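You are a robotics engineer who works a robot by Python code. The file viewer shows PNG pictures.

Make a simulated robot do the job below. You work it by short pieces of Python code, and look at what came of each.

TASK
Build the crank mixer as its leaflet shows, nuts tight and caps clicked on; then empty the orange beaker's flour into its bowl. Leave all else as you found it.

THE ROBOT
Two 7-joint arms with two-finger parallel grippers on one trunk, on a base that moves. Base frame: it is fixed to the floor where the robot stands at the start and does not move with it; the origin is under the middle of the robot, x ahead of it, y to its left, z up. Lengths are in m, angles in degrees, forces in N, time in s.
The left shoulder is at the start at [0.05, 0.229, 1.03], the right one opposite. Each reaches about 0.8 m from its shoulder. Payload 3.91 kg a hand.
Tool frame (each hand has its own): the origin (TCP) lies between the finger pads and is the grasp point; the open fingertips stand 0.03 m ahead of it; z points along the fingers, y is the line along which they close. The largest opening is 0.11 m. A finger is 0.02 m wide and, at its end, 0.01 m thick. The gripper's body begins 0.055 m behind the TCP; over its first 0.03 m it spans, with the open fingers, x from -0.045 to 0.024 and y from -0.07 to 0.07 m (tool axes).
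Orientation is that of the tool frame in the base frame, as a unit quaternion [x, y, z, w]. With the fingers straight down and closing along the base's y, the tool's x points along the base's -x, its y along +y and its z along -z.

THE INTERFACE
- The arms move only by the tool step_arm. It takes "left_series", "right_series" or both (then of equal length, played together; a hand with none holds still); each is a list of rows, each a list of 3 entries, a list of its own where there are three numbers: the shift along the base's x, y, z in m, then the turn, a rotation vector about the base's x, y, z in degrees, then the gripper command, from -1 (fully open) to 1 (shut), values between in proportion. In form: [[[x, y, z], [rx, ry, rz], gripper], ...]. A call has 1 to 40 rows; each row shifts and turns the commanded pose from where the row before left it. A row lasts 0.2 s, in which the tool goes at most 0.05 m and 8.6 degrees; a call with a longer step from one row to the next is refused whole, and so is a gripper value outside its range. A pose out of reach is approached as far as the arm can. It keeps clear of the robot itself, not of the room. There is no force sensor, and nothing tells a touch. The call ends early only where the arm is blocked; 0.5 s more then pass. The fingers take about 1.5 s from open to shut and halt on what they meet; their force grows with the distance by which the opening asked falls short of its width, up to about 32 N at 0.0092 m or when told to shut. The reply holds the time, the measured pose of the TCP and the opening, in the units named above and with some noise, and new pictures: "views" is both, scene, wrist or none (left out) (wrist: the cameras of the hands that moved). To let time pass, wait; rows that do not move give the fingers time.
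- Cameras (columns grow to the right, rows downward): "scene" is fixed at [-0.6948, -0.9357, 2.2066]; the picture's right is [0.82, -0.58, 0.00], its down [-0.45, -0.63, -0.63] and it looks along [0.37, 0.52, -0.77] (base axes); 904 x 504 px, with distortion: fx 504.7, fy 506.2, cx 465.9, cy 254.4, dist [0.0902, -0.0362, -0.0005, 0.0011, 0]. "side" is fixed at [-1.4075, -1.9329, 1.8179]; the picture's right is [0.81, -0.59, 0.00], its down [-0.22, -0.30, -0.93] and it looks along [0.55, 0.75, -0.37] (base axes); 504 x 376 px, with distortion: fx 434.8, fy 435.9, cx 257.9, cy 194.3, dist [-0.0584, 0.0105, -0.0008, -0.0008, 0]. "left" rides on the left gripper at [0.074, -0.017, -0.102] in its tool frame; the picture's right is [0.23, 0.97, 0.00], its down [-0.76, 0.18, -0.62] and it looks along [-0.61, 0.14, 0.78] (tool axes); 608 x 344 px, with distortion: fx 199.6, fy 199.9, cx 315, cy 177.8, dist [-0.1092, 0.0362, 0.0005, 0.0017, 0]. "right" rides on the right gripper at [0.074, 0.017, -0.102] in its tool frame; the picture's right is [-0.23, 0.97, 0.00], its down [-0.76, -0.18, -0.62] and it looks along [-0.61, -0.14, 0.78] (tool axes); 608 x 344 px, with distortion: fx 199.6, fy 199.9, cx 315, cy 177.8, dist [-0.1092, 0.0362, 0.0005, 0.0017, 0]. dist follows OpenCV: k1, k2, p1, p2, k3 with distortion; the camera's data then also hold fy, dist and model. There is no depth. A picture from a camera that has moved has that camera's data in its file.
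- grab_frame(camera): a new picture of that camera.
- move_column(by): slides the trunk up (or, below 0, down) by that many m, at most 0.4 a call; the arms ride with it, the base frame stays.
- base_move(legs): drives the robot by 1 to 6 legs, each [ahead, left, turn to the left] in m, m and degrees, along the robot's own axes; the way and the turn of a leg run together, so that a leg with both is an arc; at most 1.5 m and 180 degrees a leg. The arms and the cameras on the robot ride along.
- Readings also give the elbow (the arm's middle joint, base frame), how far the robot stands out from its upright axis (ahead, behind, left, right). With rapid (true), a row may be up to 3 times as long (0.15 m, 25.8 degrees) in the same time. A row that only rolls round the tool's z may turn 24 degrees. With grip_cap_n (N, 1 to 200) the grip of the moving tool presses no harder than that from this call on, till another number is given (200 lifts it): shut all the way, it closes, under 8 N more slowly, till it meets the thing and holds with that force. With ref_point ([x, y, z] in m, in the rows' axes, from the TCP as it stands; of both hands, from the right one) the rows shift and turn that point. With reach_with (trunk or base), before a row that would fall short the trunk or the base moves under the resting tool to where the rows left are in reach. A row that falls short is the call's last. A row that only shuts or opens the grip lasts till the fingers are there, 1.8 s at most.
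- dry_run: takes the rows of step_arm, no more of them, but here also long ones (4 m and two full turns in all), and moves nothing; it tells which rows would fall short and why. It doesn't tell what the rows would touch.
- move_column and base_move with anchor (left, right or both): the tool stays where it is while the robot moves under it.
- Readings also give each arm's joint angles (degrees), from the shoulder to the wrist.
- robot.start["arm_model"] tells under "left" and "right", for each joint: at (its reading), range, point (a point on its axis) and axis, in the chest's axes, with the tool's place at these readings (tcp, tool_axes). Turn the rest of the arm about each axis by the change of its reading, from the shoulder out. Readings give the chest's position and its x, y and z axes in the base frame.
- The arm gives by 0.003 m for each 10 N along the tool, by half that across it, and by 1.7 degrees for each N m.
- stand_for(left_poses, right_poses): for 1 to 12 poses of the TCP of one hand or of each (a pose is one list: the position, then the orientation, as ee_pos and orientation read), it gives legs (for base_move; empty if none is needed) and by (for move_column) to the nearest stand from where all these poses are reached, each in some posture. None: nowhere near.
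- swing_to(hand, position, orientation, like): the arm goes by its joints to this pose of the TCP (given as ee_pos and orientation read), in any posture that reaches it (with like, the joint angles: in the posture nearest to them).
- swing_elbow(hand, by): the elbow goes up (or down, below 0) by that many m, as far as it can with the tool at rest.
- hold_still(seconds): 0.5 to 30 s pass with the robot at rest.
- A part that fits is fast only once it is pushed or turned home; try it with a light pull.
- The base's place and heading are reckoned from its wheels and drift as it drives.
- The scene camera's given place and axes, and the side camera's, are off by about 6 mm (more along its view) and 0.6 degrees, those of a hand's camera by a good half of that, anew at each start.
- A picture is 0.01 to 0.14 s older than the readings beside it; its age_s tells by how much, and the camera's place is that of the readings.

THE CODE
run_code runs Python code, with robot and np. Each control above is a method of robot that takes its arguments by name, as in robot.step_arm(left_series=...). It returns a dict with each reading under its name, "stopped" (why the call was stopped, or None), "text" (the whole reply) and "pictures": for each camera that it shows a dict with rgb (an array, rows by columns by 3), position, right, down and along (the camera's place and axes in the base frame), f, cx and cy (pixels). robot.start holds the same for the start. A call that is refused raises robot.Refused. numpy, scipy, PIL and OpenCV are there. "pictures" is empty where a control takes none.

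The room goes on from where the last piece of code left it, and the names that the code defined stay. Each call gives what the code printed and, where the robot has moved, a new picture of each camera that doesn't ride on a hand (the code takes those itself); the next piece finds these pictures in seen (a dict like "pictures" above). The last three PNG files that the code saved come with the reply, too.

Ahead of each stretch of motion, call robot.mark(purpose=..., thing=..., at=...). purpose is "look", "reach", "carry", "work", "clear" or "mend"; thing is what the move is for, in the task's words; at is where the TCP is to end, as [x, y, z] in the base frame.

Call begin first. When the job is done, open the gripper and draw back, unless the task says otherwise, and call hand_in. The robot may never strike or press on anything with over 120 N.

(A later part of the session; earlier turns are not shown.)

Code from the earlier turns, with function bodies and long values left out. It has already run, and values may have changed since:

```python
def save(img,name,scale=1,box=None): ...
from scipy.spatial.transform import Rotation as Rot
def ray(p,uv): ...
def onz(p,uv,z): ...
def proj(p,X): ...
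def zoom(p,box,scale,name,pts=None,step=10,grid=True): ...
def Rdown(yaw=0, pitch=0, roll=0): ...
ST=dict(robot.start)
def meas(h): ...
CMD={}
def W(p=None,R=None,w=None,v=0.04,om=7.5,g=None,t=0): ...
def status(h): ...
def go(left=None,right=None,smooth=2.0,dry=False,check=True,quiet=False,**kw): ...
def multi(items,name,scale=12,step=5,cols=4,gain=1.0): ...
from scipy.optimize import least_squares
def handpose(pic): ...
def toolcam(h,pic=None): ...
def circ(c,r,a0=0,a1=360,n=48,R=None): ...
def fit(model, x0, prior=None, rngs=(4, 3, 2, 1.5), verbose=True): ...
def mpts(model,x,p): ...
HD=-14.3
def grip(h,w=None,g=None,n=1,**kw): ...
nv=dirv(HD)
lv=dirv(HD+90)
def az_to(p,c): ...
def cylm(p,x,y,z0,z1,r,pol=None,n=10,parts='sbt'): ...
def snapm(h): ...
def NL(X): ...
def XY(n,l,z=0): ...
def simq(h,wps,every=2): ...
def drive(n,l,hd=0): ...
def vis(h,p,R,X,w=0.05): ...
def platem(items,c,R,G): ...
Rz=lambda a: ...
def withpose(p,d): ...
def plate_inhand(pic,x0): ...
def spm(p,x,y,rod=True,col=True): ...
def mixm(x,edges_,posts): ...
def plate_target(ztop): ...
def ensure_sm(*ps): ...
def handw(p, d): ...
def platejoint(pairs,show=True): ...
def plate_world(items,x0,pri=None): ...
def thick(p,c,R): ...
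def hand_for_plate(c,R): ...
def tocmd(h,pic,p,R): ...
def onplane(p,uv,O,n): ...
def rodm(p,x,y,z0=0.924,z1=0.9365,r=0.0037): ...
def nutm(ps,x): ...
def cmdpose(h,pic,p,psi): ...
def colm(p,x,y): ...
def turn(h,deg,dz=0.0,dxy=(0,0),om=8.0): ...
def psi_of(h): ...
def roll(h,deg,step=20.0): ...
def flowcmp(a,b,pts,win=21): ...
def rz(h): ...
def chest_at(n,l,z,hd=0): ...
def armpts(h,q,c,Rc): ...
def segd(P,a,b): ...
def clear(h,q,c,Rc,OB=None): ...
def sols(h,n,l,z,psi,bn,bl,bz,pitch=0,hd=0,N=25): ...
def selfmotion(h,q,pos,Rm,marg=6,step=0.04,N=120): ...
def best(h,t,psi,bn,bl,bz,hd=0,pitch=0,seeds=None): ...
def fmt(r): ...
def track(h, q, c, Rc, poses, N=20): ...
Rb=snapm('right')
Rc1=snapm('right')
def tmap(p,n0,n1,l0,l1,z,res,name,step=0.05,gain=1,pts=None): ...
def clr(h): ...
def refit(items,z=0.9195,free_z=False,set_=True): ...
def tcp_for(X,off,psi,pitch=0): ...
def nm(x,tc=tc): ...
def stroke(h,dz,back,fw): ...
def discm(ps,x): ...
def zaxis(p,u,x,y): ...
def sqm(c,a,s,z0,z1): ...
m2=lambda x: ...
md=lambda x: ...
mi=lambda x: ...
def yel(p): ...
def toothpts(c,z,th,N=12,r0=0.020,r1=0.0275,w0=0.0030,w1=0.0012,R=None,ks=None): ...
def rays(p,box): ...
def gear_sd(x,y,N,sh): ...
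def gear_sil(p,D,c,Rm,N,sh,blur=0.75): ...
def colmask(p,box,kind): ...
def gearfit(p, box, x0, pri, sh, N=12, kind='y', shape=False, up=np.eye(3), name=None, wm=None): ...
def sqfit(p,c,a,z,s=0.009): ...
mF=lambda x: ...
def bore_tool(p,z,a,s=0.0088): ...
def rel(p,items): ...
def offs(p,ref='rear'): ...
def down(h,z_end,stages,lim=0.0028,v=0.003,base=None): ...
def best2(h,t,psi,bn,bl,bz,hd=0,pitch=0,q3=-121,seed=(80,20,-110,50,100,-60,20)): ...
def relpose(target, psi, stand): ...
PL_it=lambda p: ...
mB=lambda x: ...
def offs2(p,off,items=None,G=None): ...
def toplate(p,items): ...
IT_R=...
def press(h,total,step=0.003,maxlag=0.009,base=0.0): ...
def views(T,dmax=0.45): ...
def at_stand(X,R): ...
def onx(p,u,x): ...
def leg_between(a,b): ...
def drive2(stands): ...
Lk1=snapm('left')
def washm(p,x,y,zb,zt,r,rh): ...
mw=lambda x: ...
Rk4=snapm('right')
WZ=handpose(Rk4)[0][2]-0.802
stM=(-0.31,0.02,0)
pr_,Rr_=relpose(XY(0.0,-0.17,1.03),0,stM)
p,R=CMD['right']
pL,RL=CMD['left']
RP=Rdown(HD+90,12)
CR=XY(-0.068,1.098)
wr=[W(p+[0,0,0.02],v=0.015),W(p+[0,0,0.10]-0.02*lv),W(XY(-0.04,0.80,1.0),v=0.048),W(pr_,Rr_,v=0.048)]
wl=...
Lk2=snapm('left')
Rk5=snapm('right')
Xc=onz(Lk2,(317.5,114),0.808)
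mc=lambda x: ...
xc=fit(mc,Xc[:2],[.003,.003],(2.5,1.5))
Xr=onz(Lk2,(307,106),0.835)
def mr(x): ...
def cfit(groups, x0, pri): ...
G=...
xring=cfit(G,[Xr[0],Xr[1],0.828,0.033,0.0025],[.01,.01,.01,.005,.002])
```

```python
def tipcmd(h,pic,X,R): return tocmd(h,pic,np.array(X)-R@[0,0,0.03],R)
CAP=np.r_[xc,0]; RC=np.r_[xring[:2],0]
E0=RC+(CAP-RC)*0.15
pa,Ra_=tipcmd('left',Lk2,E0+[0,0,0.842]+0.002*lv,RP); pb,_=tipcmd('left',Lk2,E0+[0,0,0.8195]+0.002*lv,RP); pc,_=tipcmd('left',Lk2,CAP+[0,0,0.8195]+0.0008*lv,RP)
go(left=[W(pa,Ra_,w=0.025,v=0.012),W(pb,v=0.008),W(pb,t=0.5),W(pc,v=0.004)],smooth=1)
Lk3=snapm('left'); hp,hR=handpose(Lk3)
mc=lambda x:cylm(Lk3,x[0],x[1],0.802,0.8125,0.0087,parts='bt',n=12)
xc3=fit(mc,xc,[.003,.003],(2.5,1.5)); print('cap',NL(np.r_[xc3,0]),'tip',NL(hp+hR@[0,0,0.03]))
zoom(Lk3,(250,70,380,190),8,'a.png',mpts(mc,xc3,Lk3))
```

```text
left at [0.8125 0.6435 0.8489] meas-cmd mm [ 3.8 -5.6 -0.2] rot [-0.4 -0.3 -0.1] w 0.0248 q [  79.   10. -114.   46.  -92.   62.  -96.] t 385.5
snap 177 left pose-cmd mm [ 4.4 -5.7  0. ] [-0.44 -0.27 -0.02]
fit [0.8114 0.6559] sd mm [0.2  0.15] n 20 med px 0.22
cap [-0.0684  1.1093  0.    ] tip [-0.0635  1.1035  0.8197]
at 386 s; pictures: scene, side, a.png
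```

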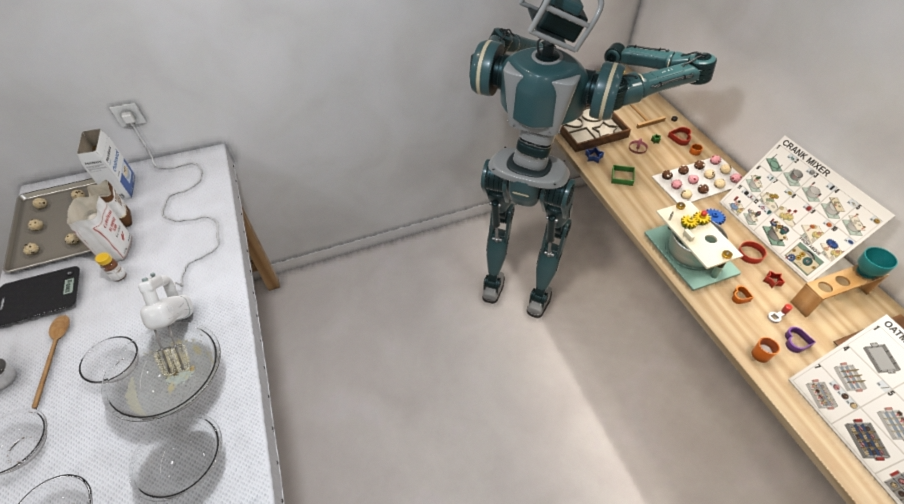

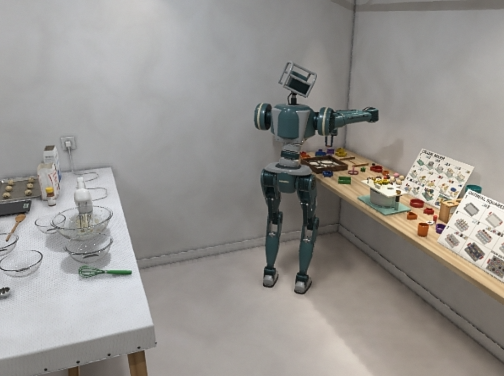

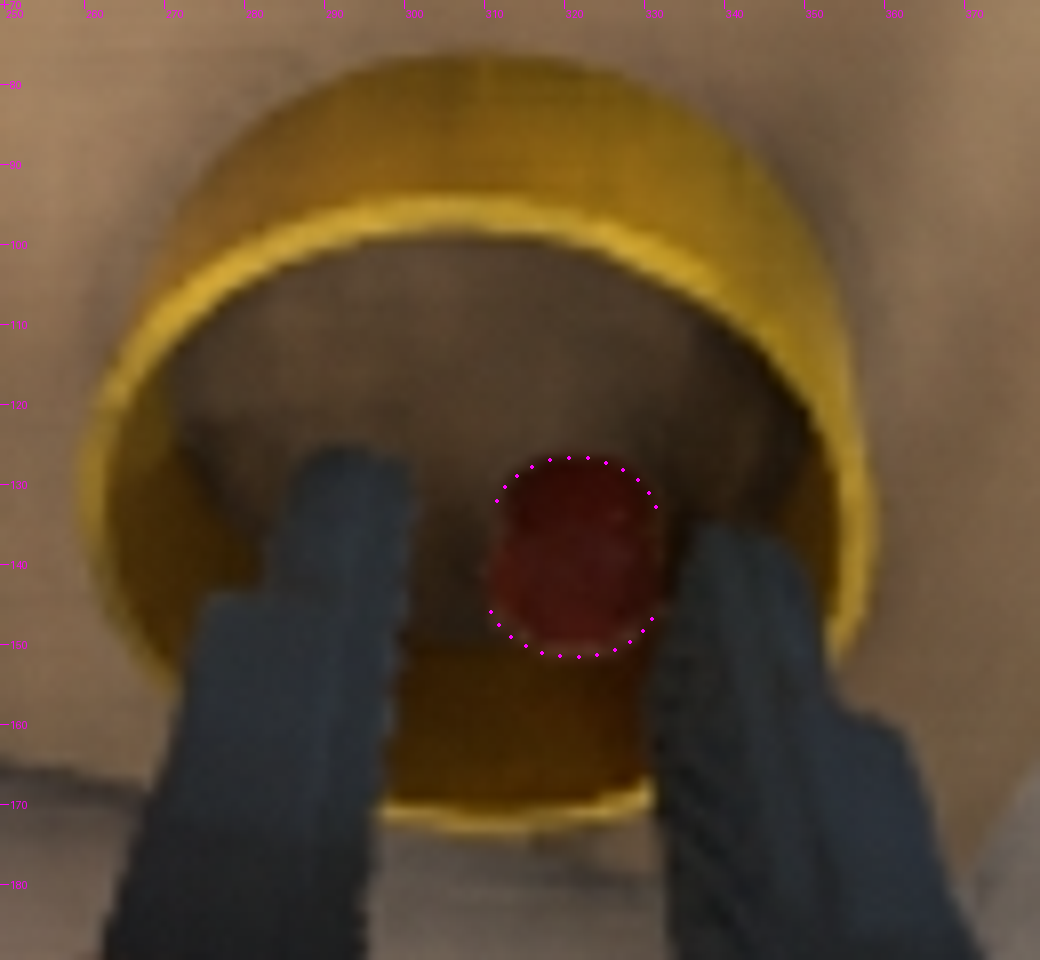

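```python
G=[(Lk3,[(259.3,131),(359.3,135),(305,93.6),(311,173.6),(277,104.5),(343,104)],lambda x:x[2],lambda x:x[3]),
   (Lk3,[(262.8,131),(354.5,135),(305,98.5)],lambda x:x[2],lambda x:x[3]-x[4]),
   (Lk3,[(310,75.8),(282,85),(340,86)],lambda x:0.802,lambda x:x[3]),
   (Lk3,[(305,150),(273,126)],lambda x:0.802,lambda x:x[3]-x[4])]
xr3=cfit(G,xring,[.01,.01,.003,.002,.001]); print(NL(xr3[:3]),NL(xring[:3]))
print('cmd tip',NL(CMD['left'][0]+CMD['left'][1]@[0,0,0.03]))
cs=[hp+hR@[sx*0.01,sy*(0.0124+0.01),z] for z in(0.03,0.022) for sx in(-1,1) for sy in(-1,1)]
print([round(np.linalg.norm(c_[:2]-xr3[:2]),4) for c_ in cs])
Rk6=snapm('right'); zoom(Rk6,(450,160,608,300),7,'a.png'); print(ST['chest position'],ST['robot x, y, heading'],ST['left_elbow'])
```

```text
[0.8194 0.6414 0.827  0.0346 0.0027] 2.93
[-0.0571  1.0971  0.827 ] [-0.0569  1.098   0.8275]
cmd tip [-0.0693  1.1082  0.8197]
[np.float64(0.0227), np.float64(0.033), np.float64(0.0164), np.float64(0.029), np.float64(0.0216), np.float64(0.0323), np.float64(0.0168), np.float64(0.0293)]
snap 178 right pose-cmd mm [ 1.4  1.3 -3.7] [-0.25 -0.02  0.28]
[0.3904, 0.1768, 1.2282] [0.3902, 0.1779, 34.1] [0.53, 0.5971, 1.1622]
at 386 s; pictures: a.png
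```

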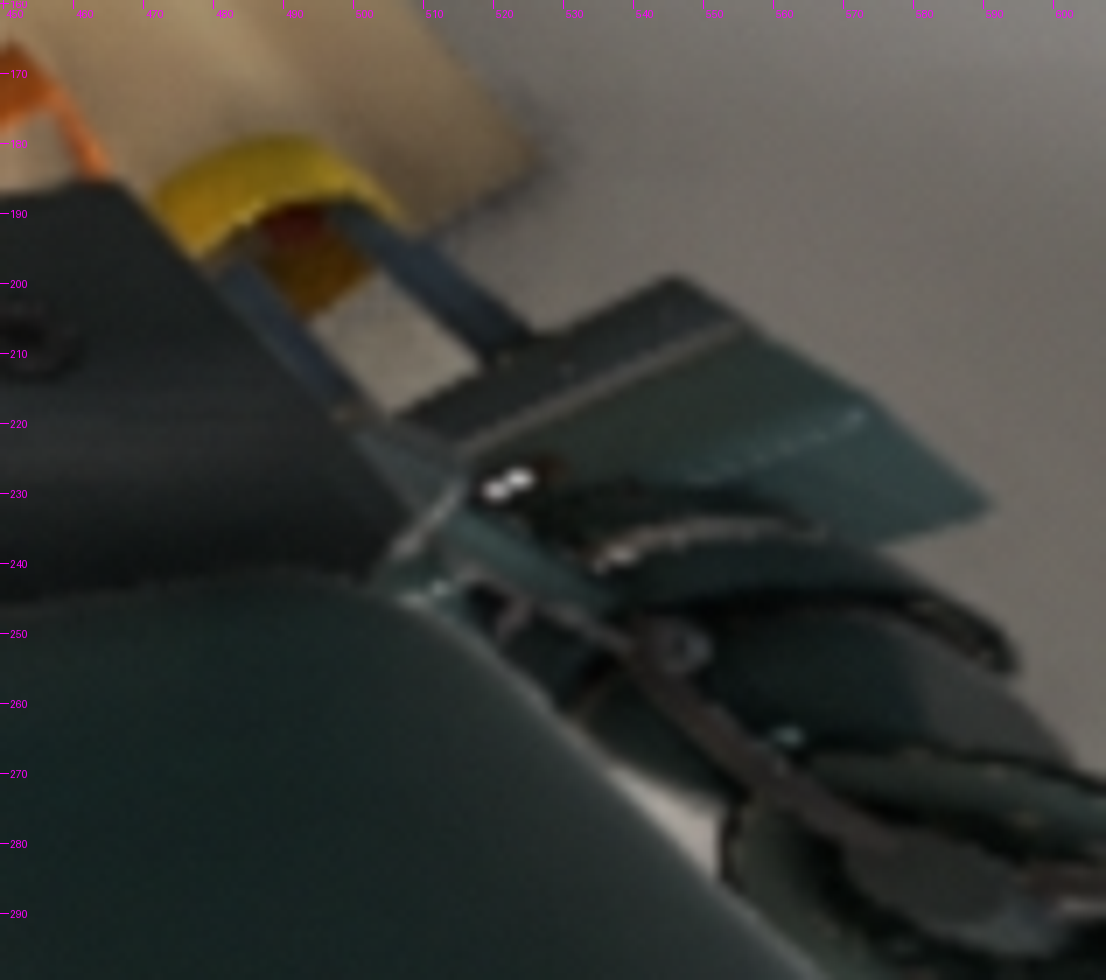

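```python
robot.mark(purpose='mend',thing='second red cap',at=XY(-0.066,1.10,0.835).tolist())
p,R=CMD['left']
go(left=[W(p+0.008*nv-0.0075*lv,v=0.006)],smooth=0.5)
Lk4=snapm('left'); hp,hR=handpose(Lk4); print('tip',NL(hp+hR@[0,0,0.03]))
tcl=toolcam('left',Lk4)
def onzz(p,u,z):
    o=np.array(p['position']); d=ray(p,u); d=d[1] if isinstance(d,tuple) else d; return o+d*(z-o[2])/d[2]
for u in[(169,181),(462,226)]: print((onzz(tcl,u,-0.055)*1000).round(1))
for u in[(130,227),(495,272)]: print((onx(tcl,u,0.024)*1000).round(1))
print('baseboard',[NL(onz(Lk1,u,0.0)).round(3) for u in[(272,74),(400,104),(495,133)]],[NL(onz(Lk1,u,0.06)).round(3) for u in[(272,79),(400,110)]])
multi([(Rc1,(0,215,150,344)),(Rb,(0,215,150,344))],'a.png',scale=5,step=20,gain=1.6)
zoom(Rk6,(470,180,608,290),8,'b.png',proj(Rk6,np.array([hp+hR@[x,y,z] for x in(-0.045,0.024) for y in(-0.07,-0.05,0.05,0.07) for z in(-0.055,-0.085)])))
```

```text
left at [0.8154 0.6416 0.8464] meas-cmd mm [ 0.7  1.7 -2.7] rot [0.2 0.2 0.2] w 0.026 q [  79.    9. -114.   45.  -93.   62.  -96.] t 386.6
snap 179 left pose-cmd mm [ 1.4  1.3 -2.3] [0.15 0.14 0.18]
tip [-0.0603  1.1024  0.8175]
[ 21.9 -55.4 -55. ]
[ 22.5  54.7 -55. ]
[ 24.  -53.7 -74.6]
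[ 24.   53.1 -75. ]
baseboard [array([-0.033,  1.168,  0.   ]), array([-0.786,  1.151,  0.   ]), array([-1.524,  1.152,  0.   ])] [array([-0.045,  1.178,  0.06 ]), array([-0.772,  1.17 ,  0.06 ])]
at 387 s; pictures: scene, side, a.png, b.png
```

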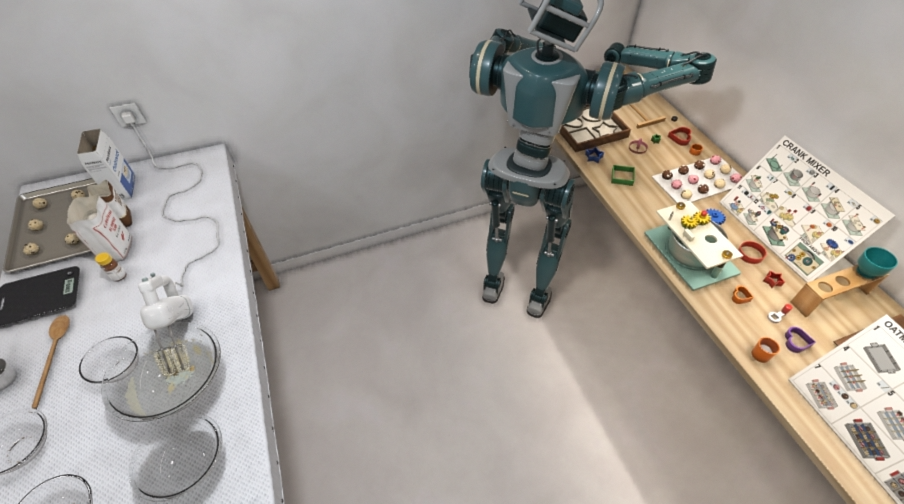

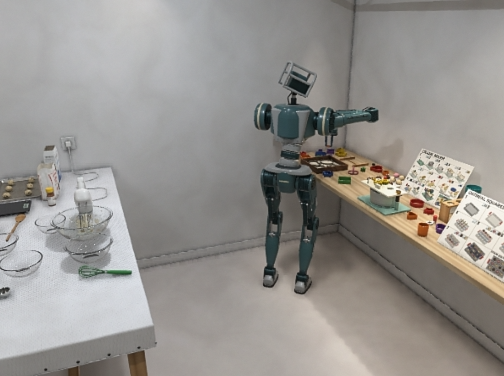

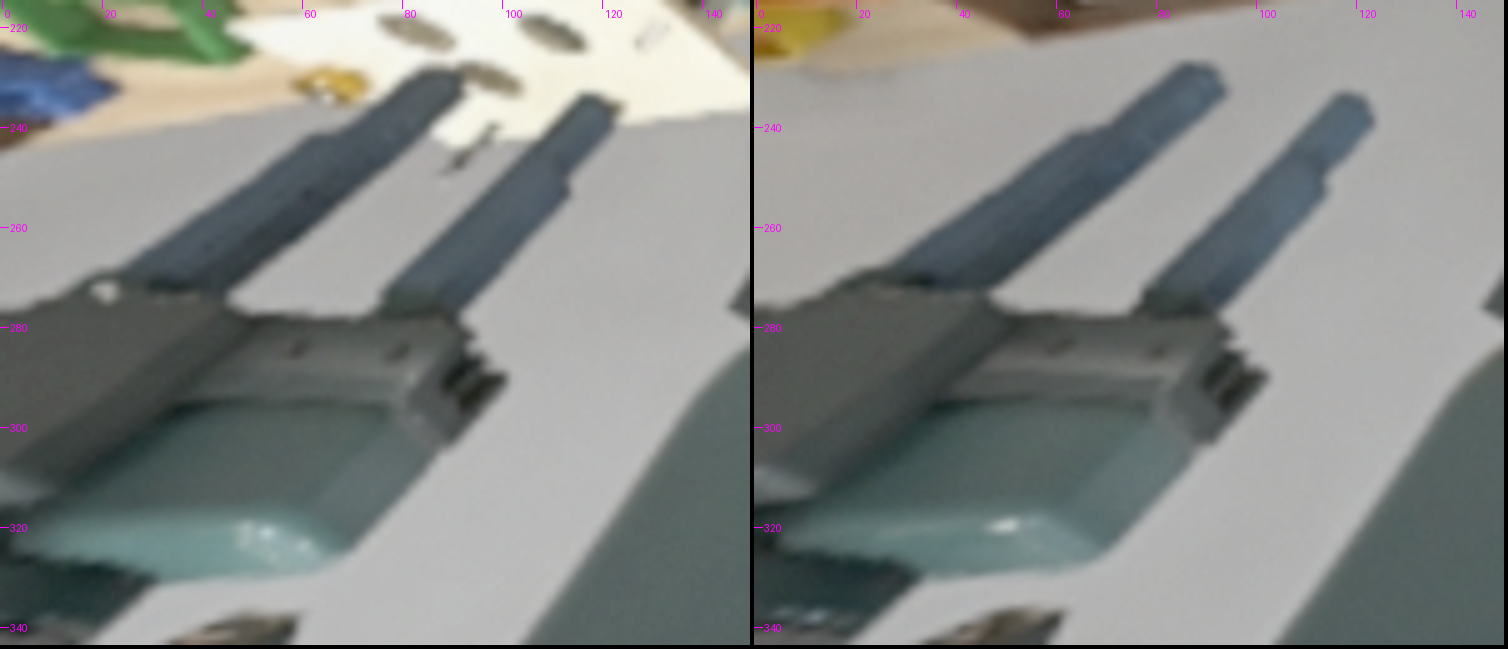

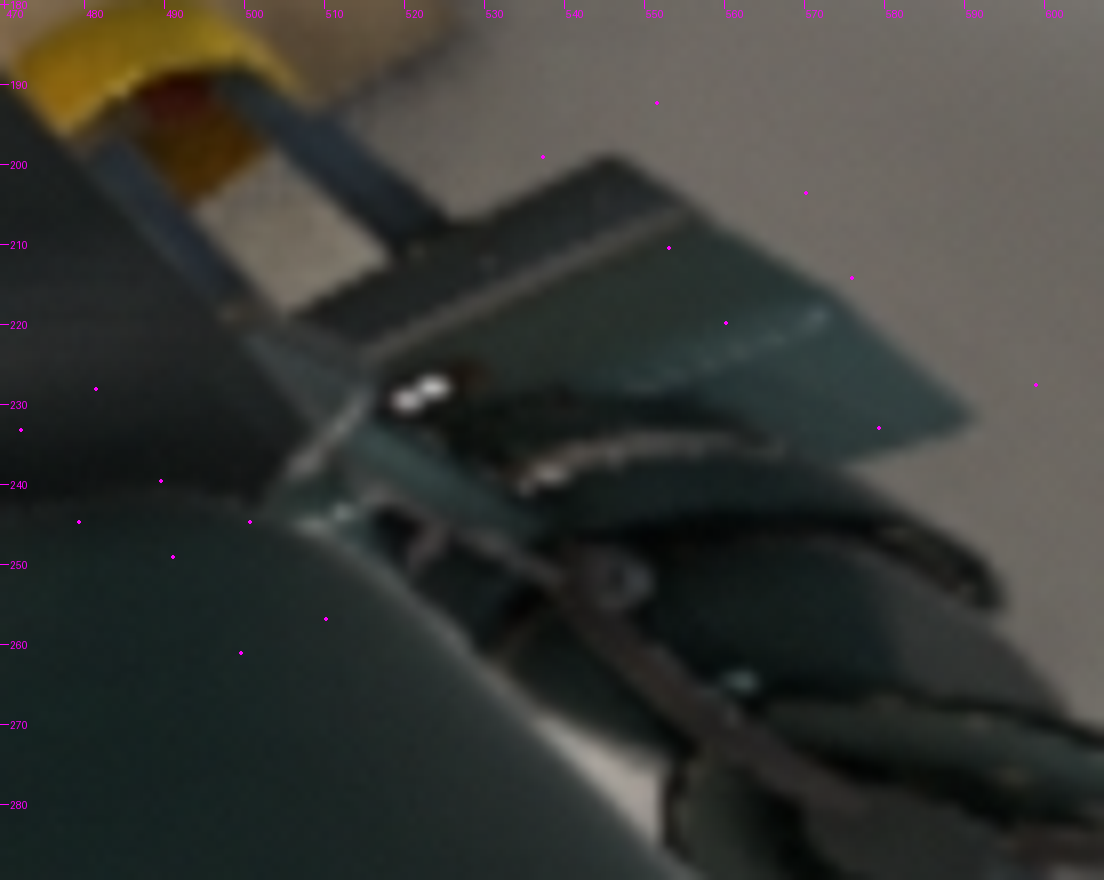

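```python
mc=lambda x:cylm(Lk4,x[0],x[1],0.802,0.8125,0.0087,parts='bt',n=12)
xc4=fit(mc,xc3,[.003,.003],(2.5,1.5)); CAP=np.r_[(xc4+xc3)/2,0]; RC=np.r_[xr3[:2],0]
dv=CAP-RC; dd=np.linalg.norm(dv); er=dv/dd; psi2=np.degrees(np.arctan2(er@lv,er@nv)); print(dd,psi2)
RP=Rdown(HD+psi2,8)
pa,Ra_=tipcmd('left',Lk4,RC+er*0.004+[0,0,0.8195],RP); pb,_=tipcmd('left',Lk4,RC+er*0.0115+[0,0,0.8185],RP)
wl=[W(pa,Ra_,w=0.0215,om=7),W(pb,v=0.004)]
simq('left',wl,3)
go(left=wl,smooth=1)
Lk5=snapm('left'); hp,hR=handpose(Lk5)
mc=lambda x:cylm(Lk5,x[0],x[1],0.802,0.8125,0.0087,parts='bt',n=12)
xc5=fit(mc,CAP[:2],[.003,.003],(2.5,1.5)); tip=hp+hR@[0,0,0.03]; et=np.cross([0,0,1],er)
print('cap-tip radial,tang mm',(np.r_[xc5,0]-tip)@er*1000,(np.r_[xc5,0]-tip)@et*1000,'tip z',tip[2],'tip-ring',(tip-RC)@er,(tip-RC)@et)
zoom(Lk5,(250,70,380,190),8,'a.png',mpts(mc,xc5,Lk5))
```

```text
fit [0.8115 0.6555] sd mm [0.23 0.17] n 17 med px 0.23
0.01635588329080051 132.90650978288724
[-0.061  1.095  0.849] [  76.   11. -106.   46. -100.   65.  -96.] elbow [-0.33  0.98  1.15] 0.0
[-0.06   1.095  0.85 ] [  74.    8. -101.   40. -102.   70.  -86.] elbow [-0.32  0.97  1.14] 0.0
[-0.059  1.095  0.851] [  73.    4.  -97.   31. -101.   73.  -72.] elbow [-0.3   0.96  1.14] 0.0
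[-0.062  1.1    0.851] [  73.    3.  -95.   26. -100.   74.  -68.] elbow [-0.3   0.95  1.13] 0.0
[-0.063  1.101  0.85 ] [  72.    3.  -95.   27. -101.   74.  -68.] elbow [-0.3   0.95  1.13] 0.0
left at [0.8143 0.6499 0.8492] meas-cmd mm [-0.1  3.4 -1.3] rot [-0.1  0.1  0.2] w 0.0216 q [  76.    2. -109.   25.  -86.   71.  -69.] t 388.6
snap 180 left pose-cmd mm [ 0.3  2.7 -0.8] [-0.15  0.11  0.25]
fit [0.8121 0.6575] sd mm [0.18 0.17] n 18 med px 0.22
cap-tip radial,tang mm 4.408327259636463 -1.7165914258828474 tip z 0.819931716914828 tip-ring 0.013177485851429582 0.00022026047081064647
at 389 s; pictures: scene, side, a.png
```

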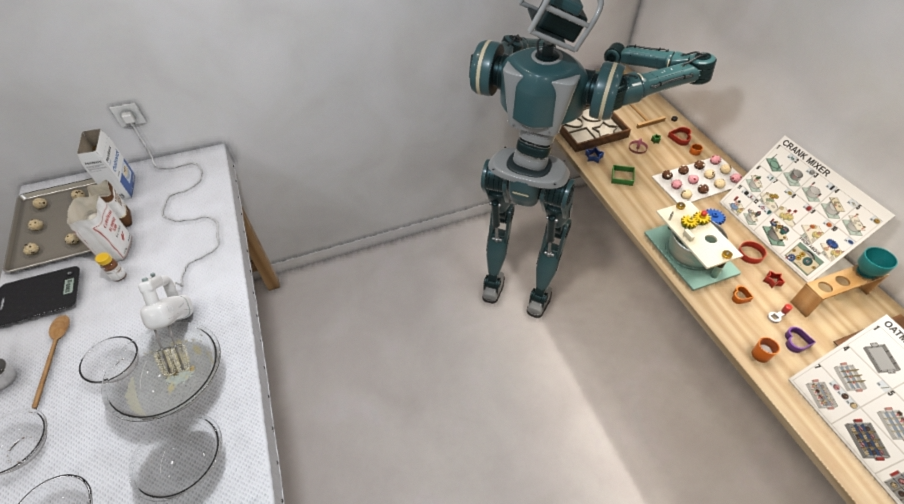

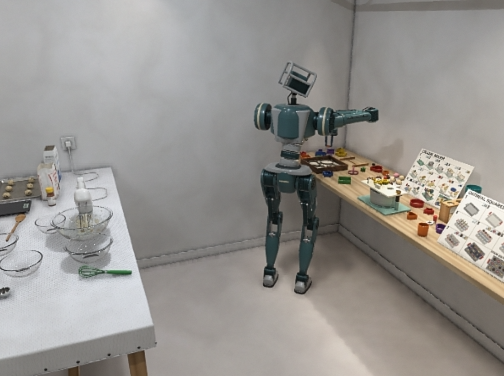

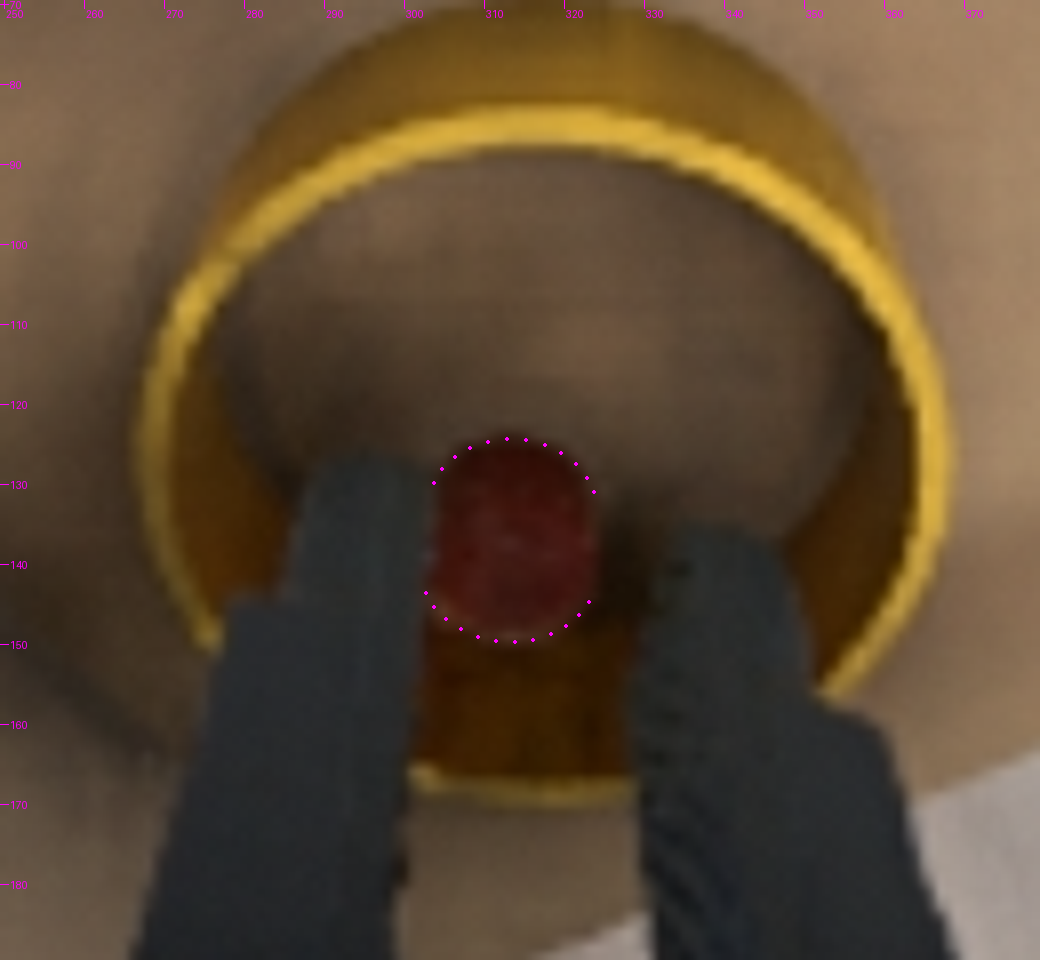

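```python
p,R=CMD['left']; p1=p-0.0015*et+0.0003*er
go(left=[W(p1+[0,0,-0.002],t=1),W(p1+[0,0,-0.0143],v=0.004)],smooth=1)
Lk6=snapm('left'); hp,hR=handpose(Lk6)
mc=lambda x:cylm(Lk6,x[0],x[1],0.802,0.8125,0.0087,parts='bt',n=12)
xc6=fit(mc,xc5,[.003,.003],(2.5,1.5)); tip=hp+hR@[0,0,0.03]
print('cap-tip radial,tang mm',(np.r_[xc6,0]-tip)@er*1000,(np.r_[xc6,0]-tip)@et*1000,'tip z',tip[2])
zoom(Lk6,(250,70,380,190),8,'a.png',mpts(mc,xc6,Lk6))
```

```text
left at [0.8166 0.6505 0.836 ] meas-cmd mm [ 1.   3.  -0.2] rot [-0.1  0.1  0.1] w 0.0216 q [  72.   -6. -108.    7.  -85.   71.  -78.] t 390.3
snap 181 left pose-cmd mm [ 1.6  2.4 -0. ] [-0.15  0.14  0.12]
fit [0.8122 0.6573] sd mm [0.18 0.15] n 21 med px 0.32
cap-tip radial,tang mm 4.837137163535453 0.7718650040735087 tip z 0.8064064885997912
at 390 s; pictures: scene, side, a.png
```

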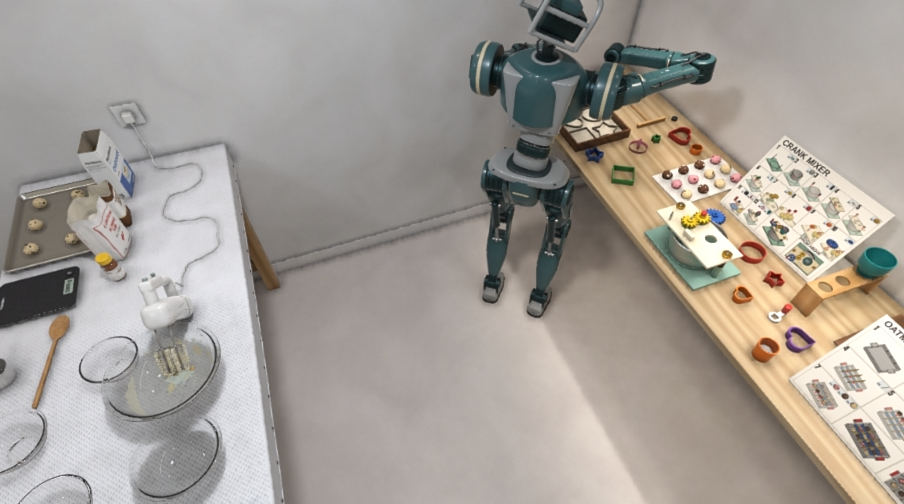

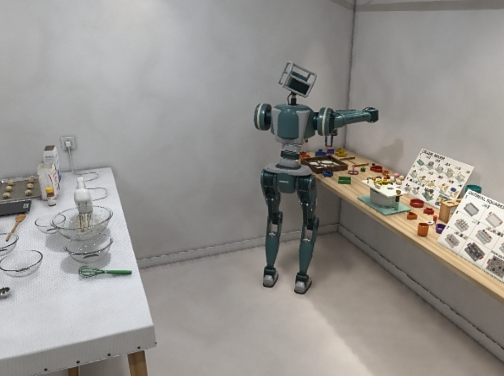

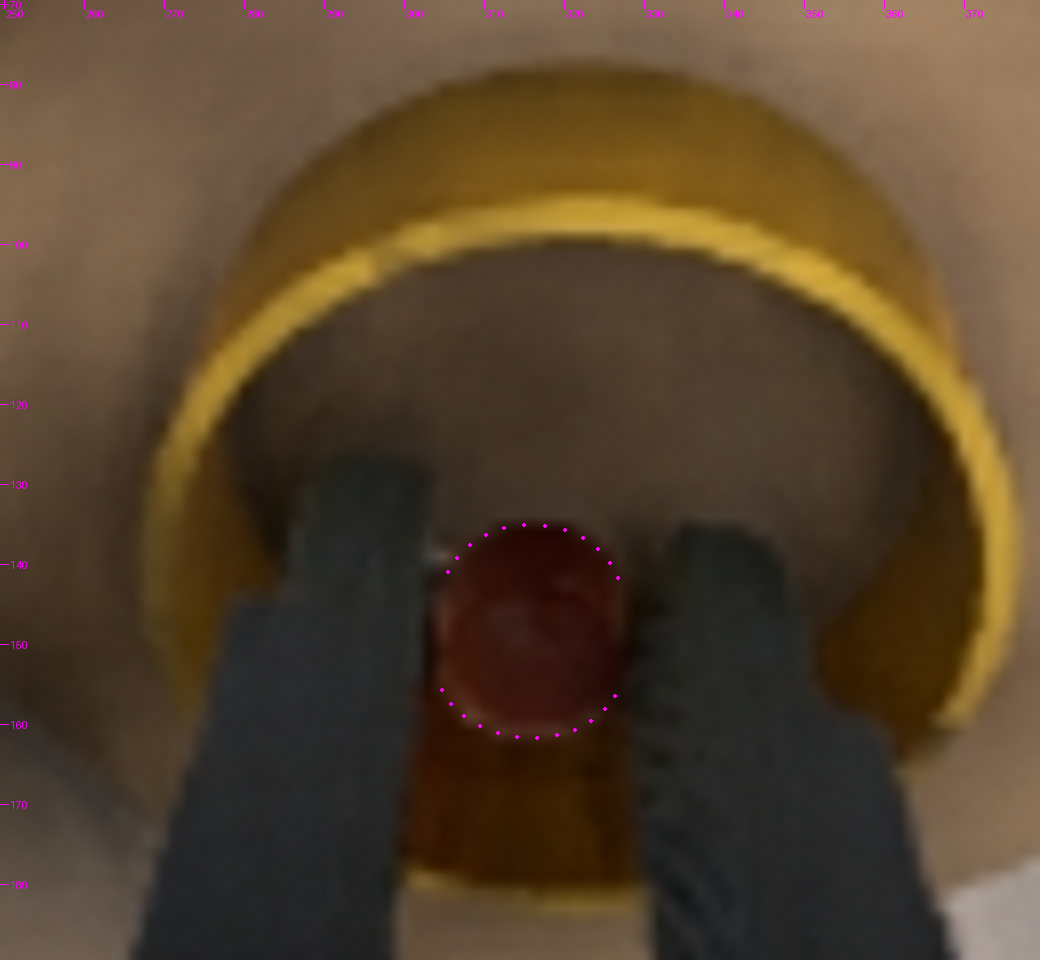

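```python
status('left'); status('right')
```

```text
left at [0.8166 0.6505 0.836 ] meas-cmd mm [ 1.   3.  -0.2] rot [-0.1  0.1  0.1] w 0.0216 q [  72.   -6. -108.    7.  -85.   71.  -78.] t 390.3
right at [0.7546 0.1966 1.0276] meas-cmd mm [ 1.2  1.5 -2.4] rot [-0.2 -0.1  0.4] w 0.0265 q [ 101.   56. -104.  136.   91.  -82.   79.] t 390.3
at 390 s; pictures: none, as the robot has not moved
```

```python
robot.mark(purpose='reach',thing='second red cap',at=[float(v) for v in meas('left')[0]])
grip('left',g=1)
Lk7=snapm('left'); save(Lk7,'a') if False else None
print(er, RP)
```

```text
left at [0.8165 0.6503 0.8361] meas-cmd mm [ 0.9  2.8 -0.1] rot [-0.1  0.1  0.1] w 0.0169 q [  72.   -6. -108.    8.  -85.   71.  -78.] t 390.8
snap 182 left pose-cmd mm [1.5 2.2 0. ] [-0.15  0.13  0.11]
[-0.4889  0.8724  0.    ] [[ 0.4841 -0.8724 -0.068 ]
 [-0.8639 -0.4889  0.1214]
 [-0.1392  0.     -0.9903]]
at 391 s; pictures: scene, side
```

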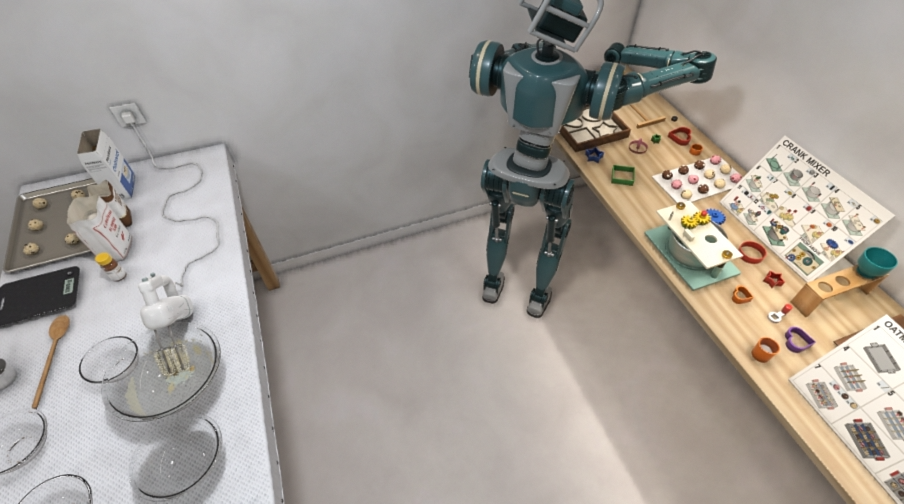

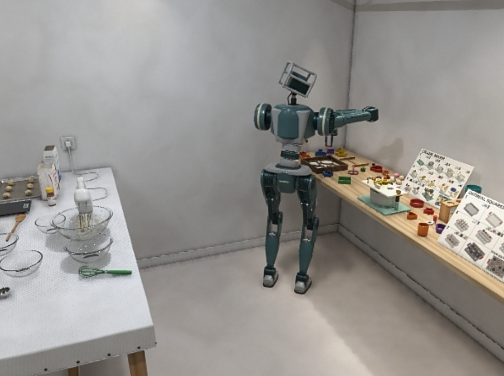

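```python
multi([(Lk6,(260,130,380,250)),(Lk7,(260,130,380,250))],'a.png',scale=6,step=10,gain=1.3)
save(Lk7['rgb'],'b.png',2)
print(NL(meas('left')[0]), [ (k,v) for k,v in ST.items() if 'elbow' in k])
```

```text
[-0.062   1.105   0.8361] [('left_elbow', [0.5705, 0.5119, 1.1239]), ('right_elbow', [0.8546, -0.0858, 1.2577])]
at 391 s; pictures: a.png, b.png
```

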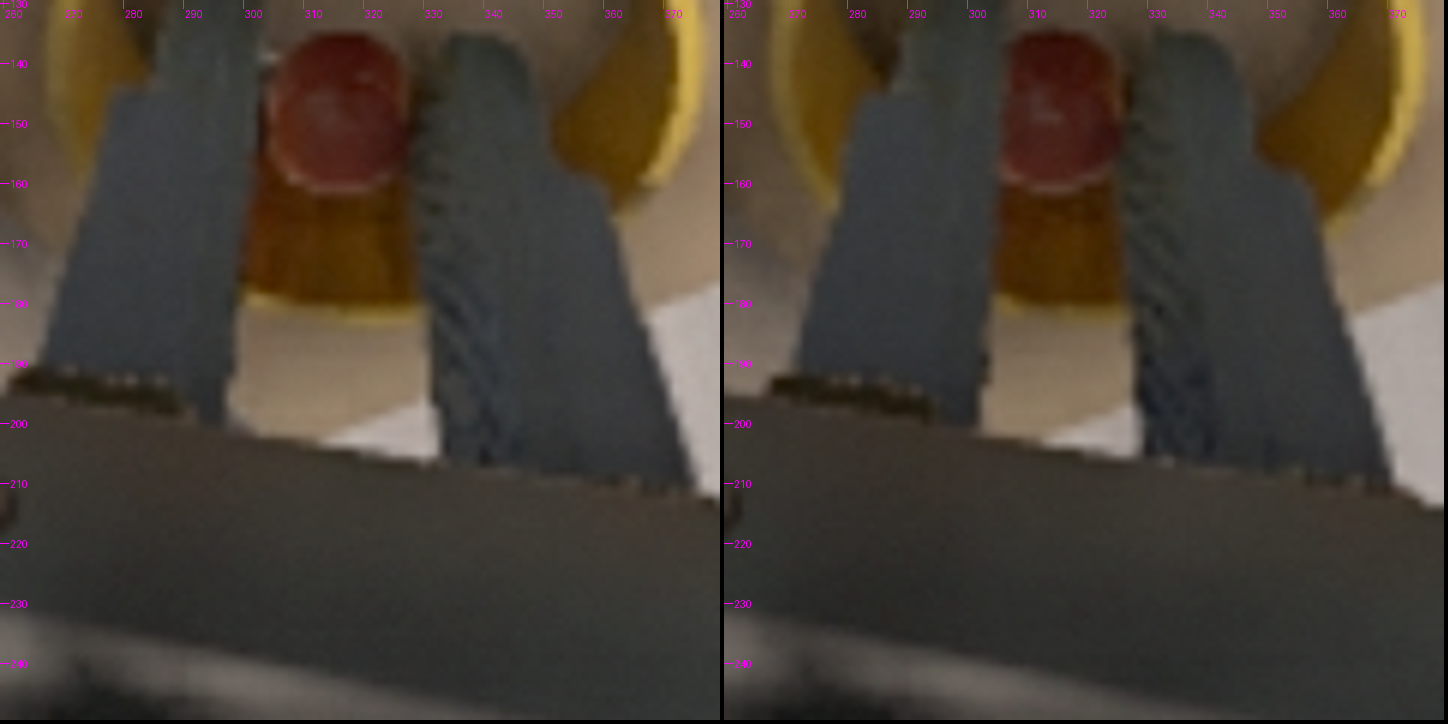

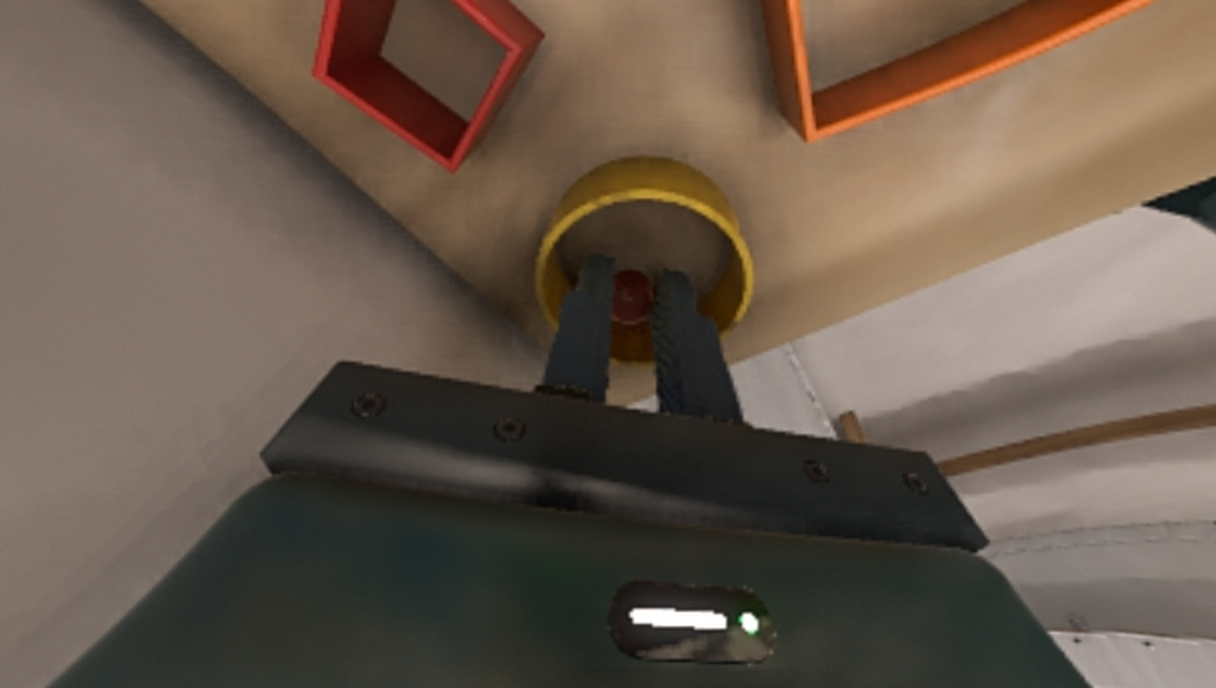

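```python
stM=(-0.31,0.02,0)
p0,R0=CMD['left']
for psi in (0,20,40):
    pT,RT=relpose(XY(-0.024,0.039,1.03),psi,stM)
    RT=RT@Rot.from_rotvec([0,0,0]).as_matrix()
    # add pitch 8
    b=ST['robot x, y, heading']; RT=Rz(b[2]-(HD+stM[2]))@Rdown(HD+psi,8)
    print('psi',psi,NL(pT))
    wps=[W(p0-0.004*er+[0,0,0.05],v=0.015),W(p0-0.05*er-0.03*lv+[0,0,0.12]),W(pT,RT)]
    simq('left',wps,every=3)
print(NL(meas('right')[0]))
```

```text
psi 0 [-0.1871  0.7703  1.03  ]
[-0.062  1.102  0.836] [  72.   -1. -102.   18.  -93.   72.  -72.] elbow [-0.29  0.94  1.13] 0.0
[-0.061  1.1    0.864] [ 75.   4. -99.  30. -97.  75. -66.] elbow [-0.3   0.96  1.14] 0.0
[-0.042  1.063  0.926] [ 81.   7. -98.  45. -96.  82. -56.] elbow [-0.31  0.97  1.18] 0.0
[-0.053  0.994  0.968] [  88.   13. -100.   70.  -95.   84.  -51.] elbow [-0.34  1.    1.21] 0.0
[-0.093  0.927  0.987] [  92.   19. -102.   94.  -95.   83.  -55.] elbow [-0.36  1.01  1.23] 0.0
[-0.134  0.859  1.005] [  96.   21. -103.  112.  -95.   82.  -60.] elbow [-0.37  1.02  1.26] 0.0
[-0.174  0.792  1.024] [ 101.   18. -102.  125.  -94.   80.  -66.] elbow [-0.36  1.01  1.28] 0.0
[-0.187  0.77   1.03 ] [ 103.   17. -102.  129.  -93.   79.  -67.] elbow [-0.35  1.    1.29] 0.0
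psi 20 [-0.1871  0.7703  1.03  ]
[-0.062  1.102  0.836] [  72.   -1. -102.   18.  -93.   72.  -72.] elbow [-0.29  0.94  1.13] 0.0
[-0.061  1.1    0.865] [ 75.   4. -99.  30. -97.  75. -66.] elbow [-0.3   0.96  1.14] 0.0
[-0.041  1.061  0.928] [ 82.   7. -98.  45. -96.  82. -55.] elbow [-0.31  0.97  1.18] 0.0
[-0.063  0.977  0.972] [  89.   15. -100.   76.  -95.   85.  -48.] elbow [-0.34  1.    1.22] 0.0
[-0.116  0.889  0.997] [  94.   20. -102.  103.  -95.   84.  -47.] elbow [-0.37  1.01  1.24] 0.0
[-0.169  0.8    1.022] [ 100.   17. -102.  123.  -93.   82.  -48.] elbow [-0.36  1.01  1.28] 0.0
[-0.187  0.77   1.03 ] [ 104.   15. -102.  128.  -91.   80.  -48.] elbow [-0.35  1.    1.29] 0.0
psi 40 [-0.1871  0.7703  1.03  ]
[-0.062  1.102  0.836] [  72.   -1. -102.   18.  -93.   72.  -72.] elbow [-0.29  0.94  1.13] 0.0
[-0.061  1.1    0.866] [ 75.   4. -99.  30. -97.  75. -66.] elbow [-0.3   0.96  1.14] 0.0
[-0.04   1.059  0.93 ] [ 82.   7. -98.  46. -96.  82. -55.] elbow [-0.31  0.97  1.18] 0.0
[-0.069  0.968  0.975] [  89.   16. -100.   79.  -94.   85.  -43.] elbow [-0.35  1.    1.22] 0.0
[-0.128  0.869  1.002] [  95.   19. -103.  106.  -93.   85.  -36.] elbow [-0.36  1.01  1.25] 0.0
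[-0.182  0.779  1.028] [ 102.   14. -102.  124.  -89.   83.  -30.] elbow [-0.34  1.    1.29] 0.0
[-0.187  0.77   1.03 ] [ 105.   13. -103.  126.  -88.   81.  -29.] elbow [-0.34  0.99  1.3 ] 0.0
[-0.0153  0.6497  1.0276]
at 391 s; pictures: none, as the robot has not moved
```

```python
psiL=20
pT,_=relpose(XY(-0.024,0.039,1.03),psiL,stM); b=ST['robot x, y, heading']; RT=Rz(b[2]-(HD+stM[2]))@Rdown(HD+psiL,8)
robot.mark(purpose='carry',thing='second red cap',at=[float(v) for v in XY(-0.024,0.039,0.985)])
p0,R0=CMD['left']
go(left=[W(p0-0.003*er+[0,0,0.012],v=0.008),W(p0-0.006*er+[0,0,0.05],v=0.02),W(p0-0.05*er-0.03*lv+[0,0,0.12]),W(pT,RT)])
Lk8=snapm('left')
multi([(Lk7,(280,115,350,185)),(Lk8,(280,115,350,185))],'a.png',scale=10,step=10,gain=1.3)
save(Lk8['rgb'],'b.png',2)
```

```text
left at [0.6171 0.3562 1.0306] meas-cmd mm [1.  1.7 0.6] rot [ 0.3 -0.2 -0. ] w 0.0169 q [ 105.   15. -103.  128.  -91.   80.  -48.] t 394.6
snap 183 left pose-cmd mm [1.  1.  0.6] [ 0.19 -0.25 -0.05]
at 395 s; pictures: scene, side, a.png, b.png
```

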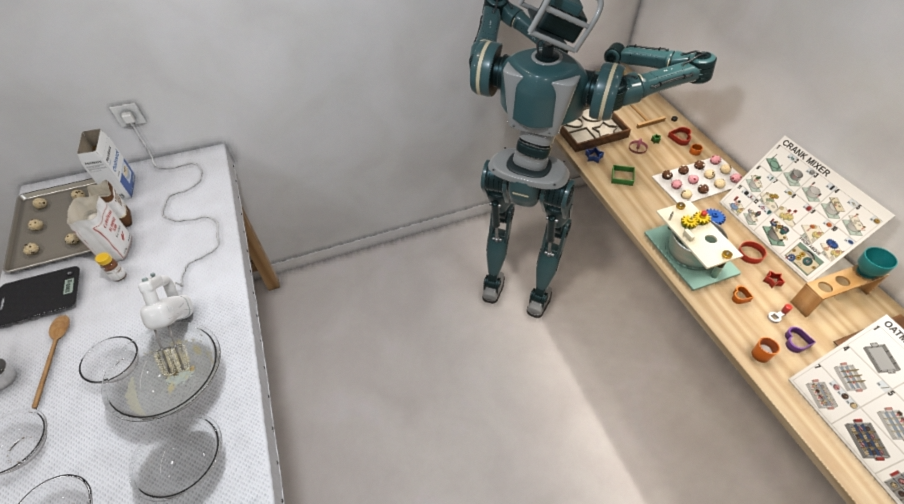

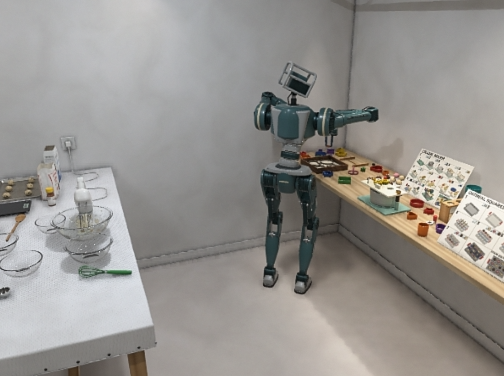

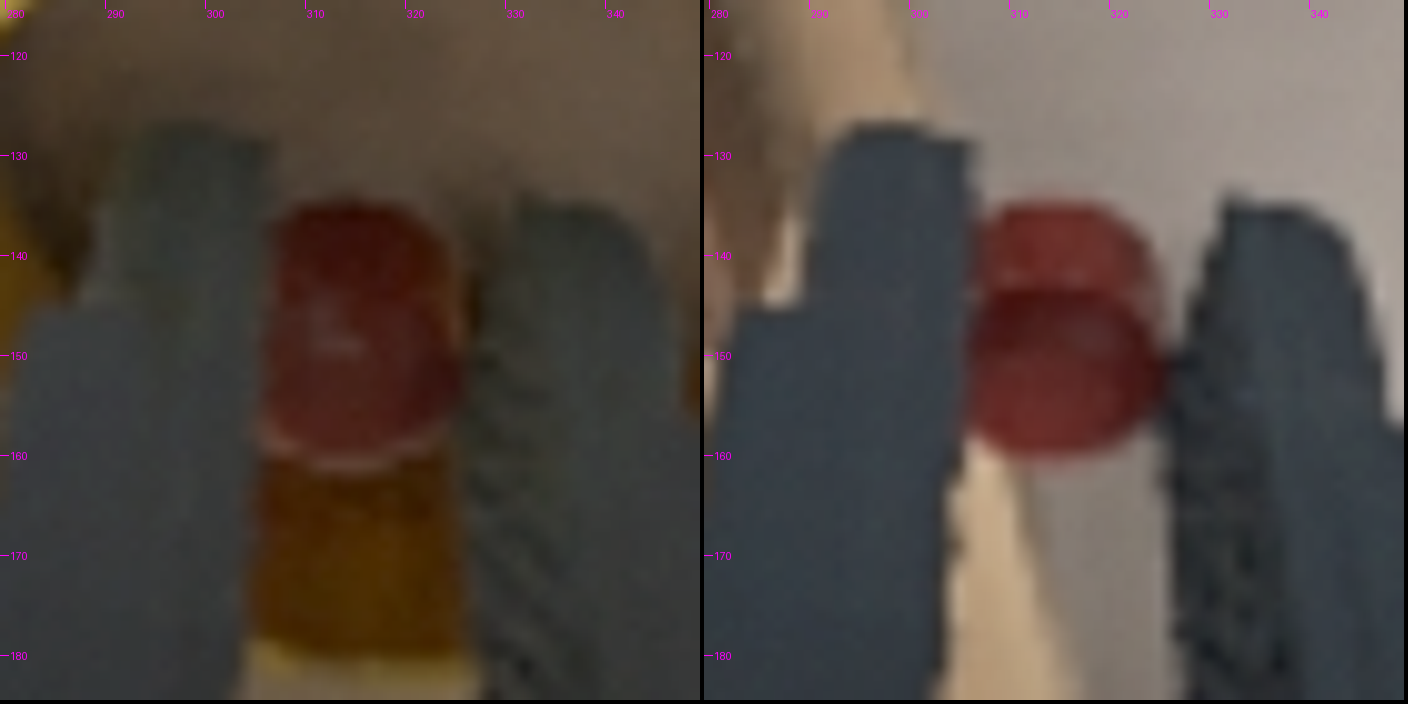

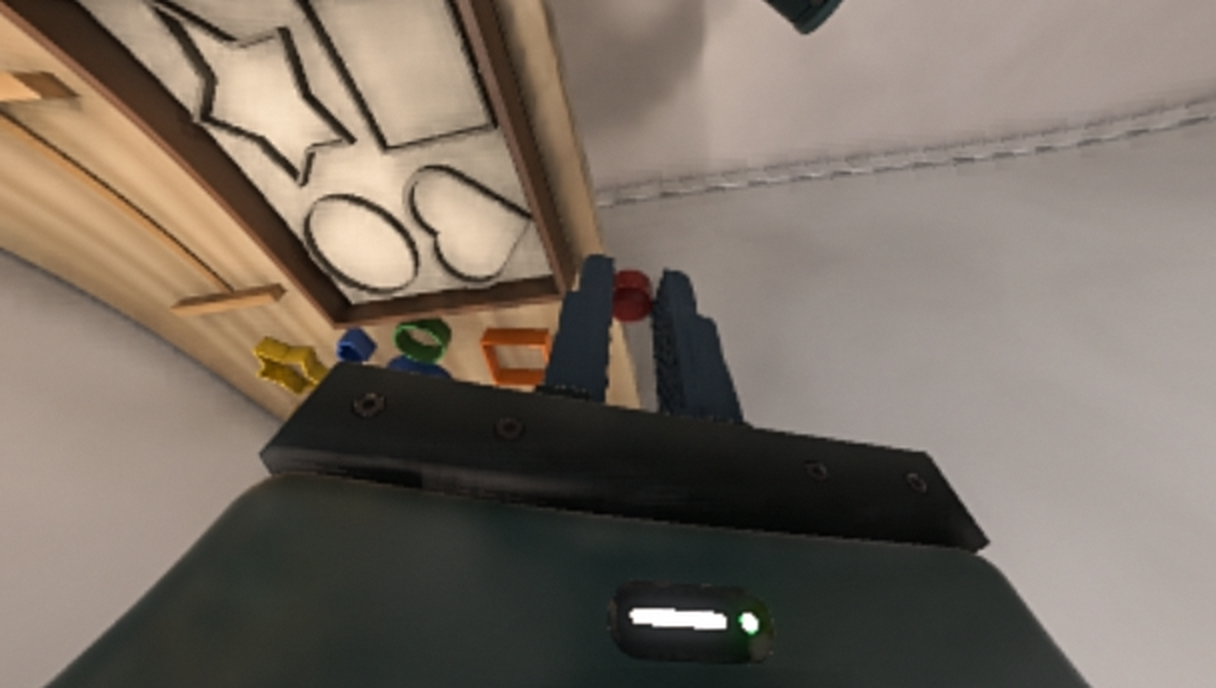

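```python
drive2([(-0.355,0.28,22),(-0.31,0.02,0)])
Lk9=snapm('left'); Rk9=snapm('right')
save(Lk9['rgb'],'a.png',2); save(Rk9['rgb'],'b.png',2)
print(IT_R)
```

```text
base [0.3145, -0.35, -13.6] [-0.314   0.0146  0.    ] 0.0 t 399.8
left at [ 0.5999 -0.3991  1.0309] meas-cmd mm [1.1 0.3 0.9] rot [-0.1 -0.4  0.3] w 0.0168 q [ 105.   15. -103.  128.  -91.   80.  -48.] t 399.8
right at [ 0.5735 -0.6069  1.0269] meas-cmd mm [ 1.7  1.1 -3.1] rot [-0.3  0.5 -0.1] w 0.0265 q [ 101.   56. -104.  136.   91.  -82.   79.] t 399.8
snap 184 left pose-cmd mm [1.1 0.2 0.8] [-0.13 -0.29  0.32]
snap 185 right pose-cmd mm [ 2.3  1.1 -3.9] [-0.35  0.54 -0.05]
[('F', 0.03, 0.45), ('R', 0.03, 0.35), ('R', 0.85, 0.97), ('L', 0.1, 0.5), ('L', 0.85, 0.97), ('B', 0.03, 0.25), ('B', 0.8, 0.97), ('hop',)]
at 400 s; pictures: scene, side, a.png, b.png
```

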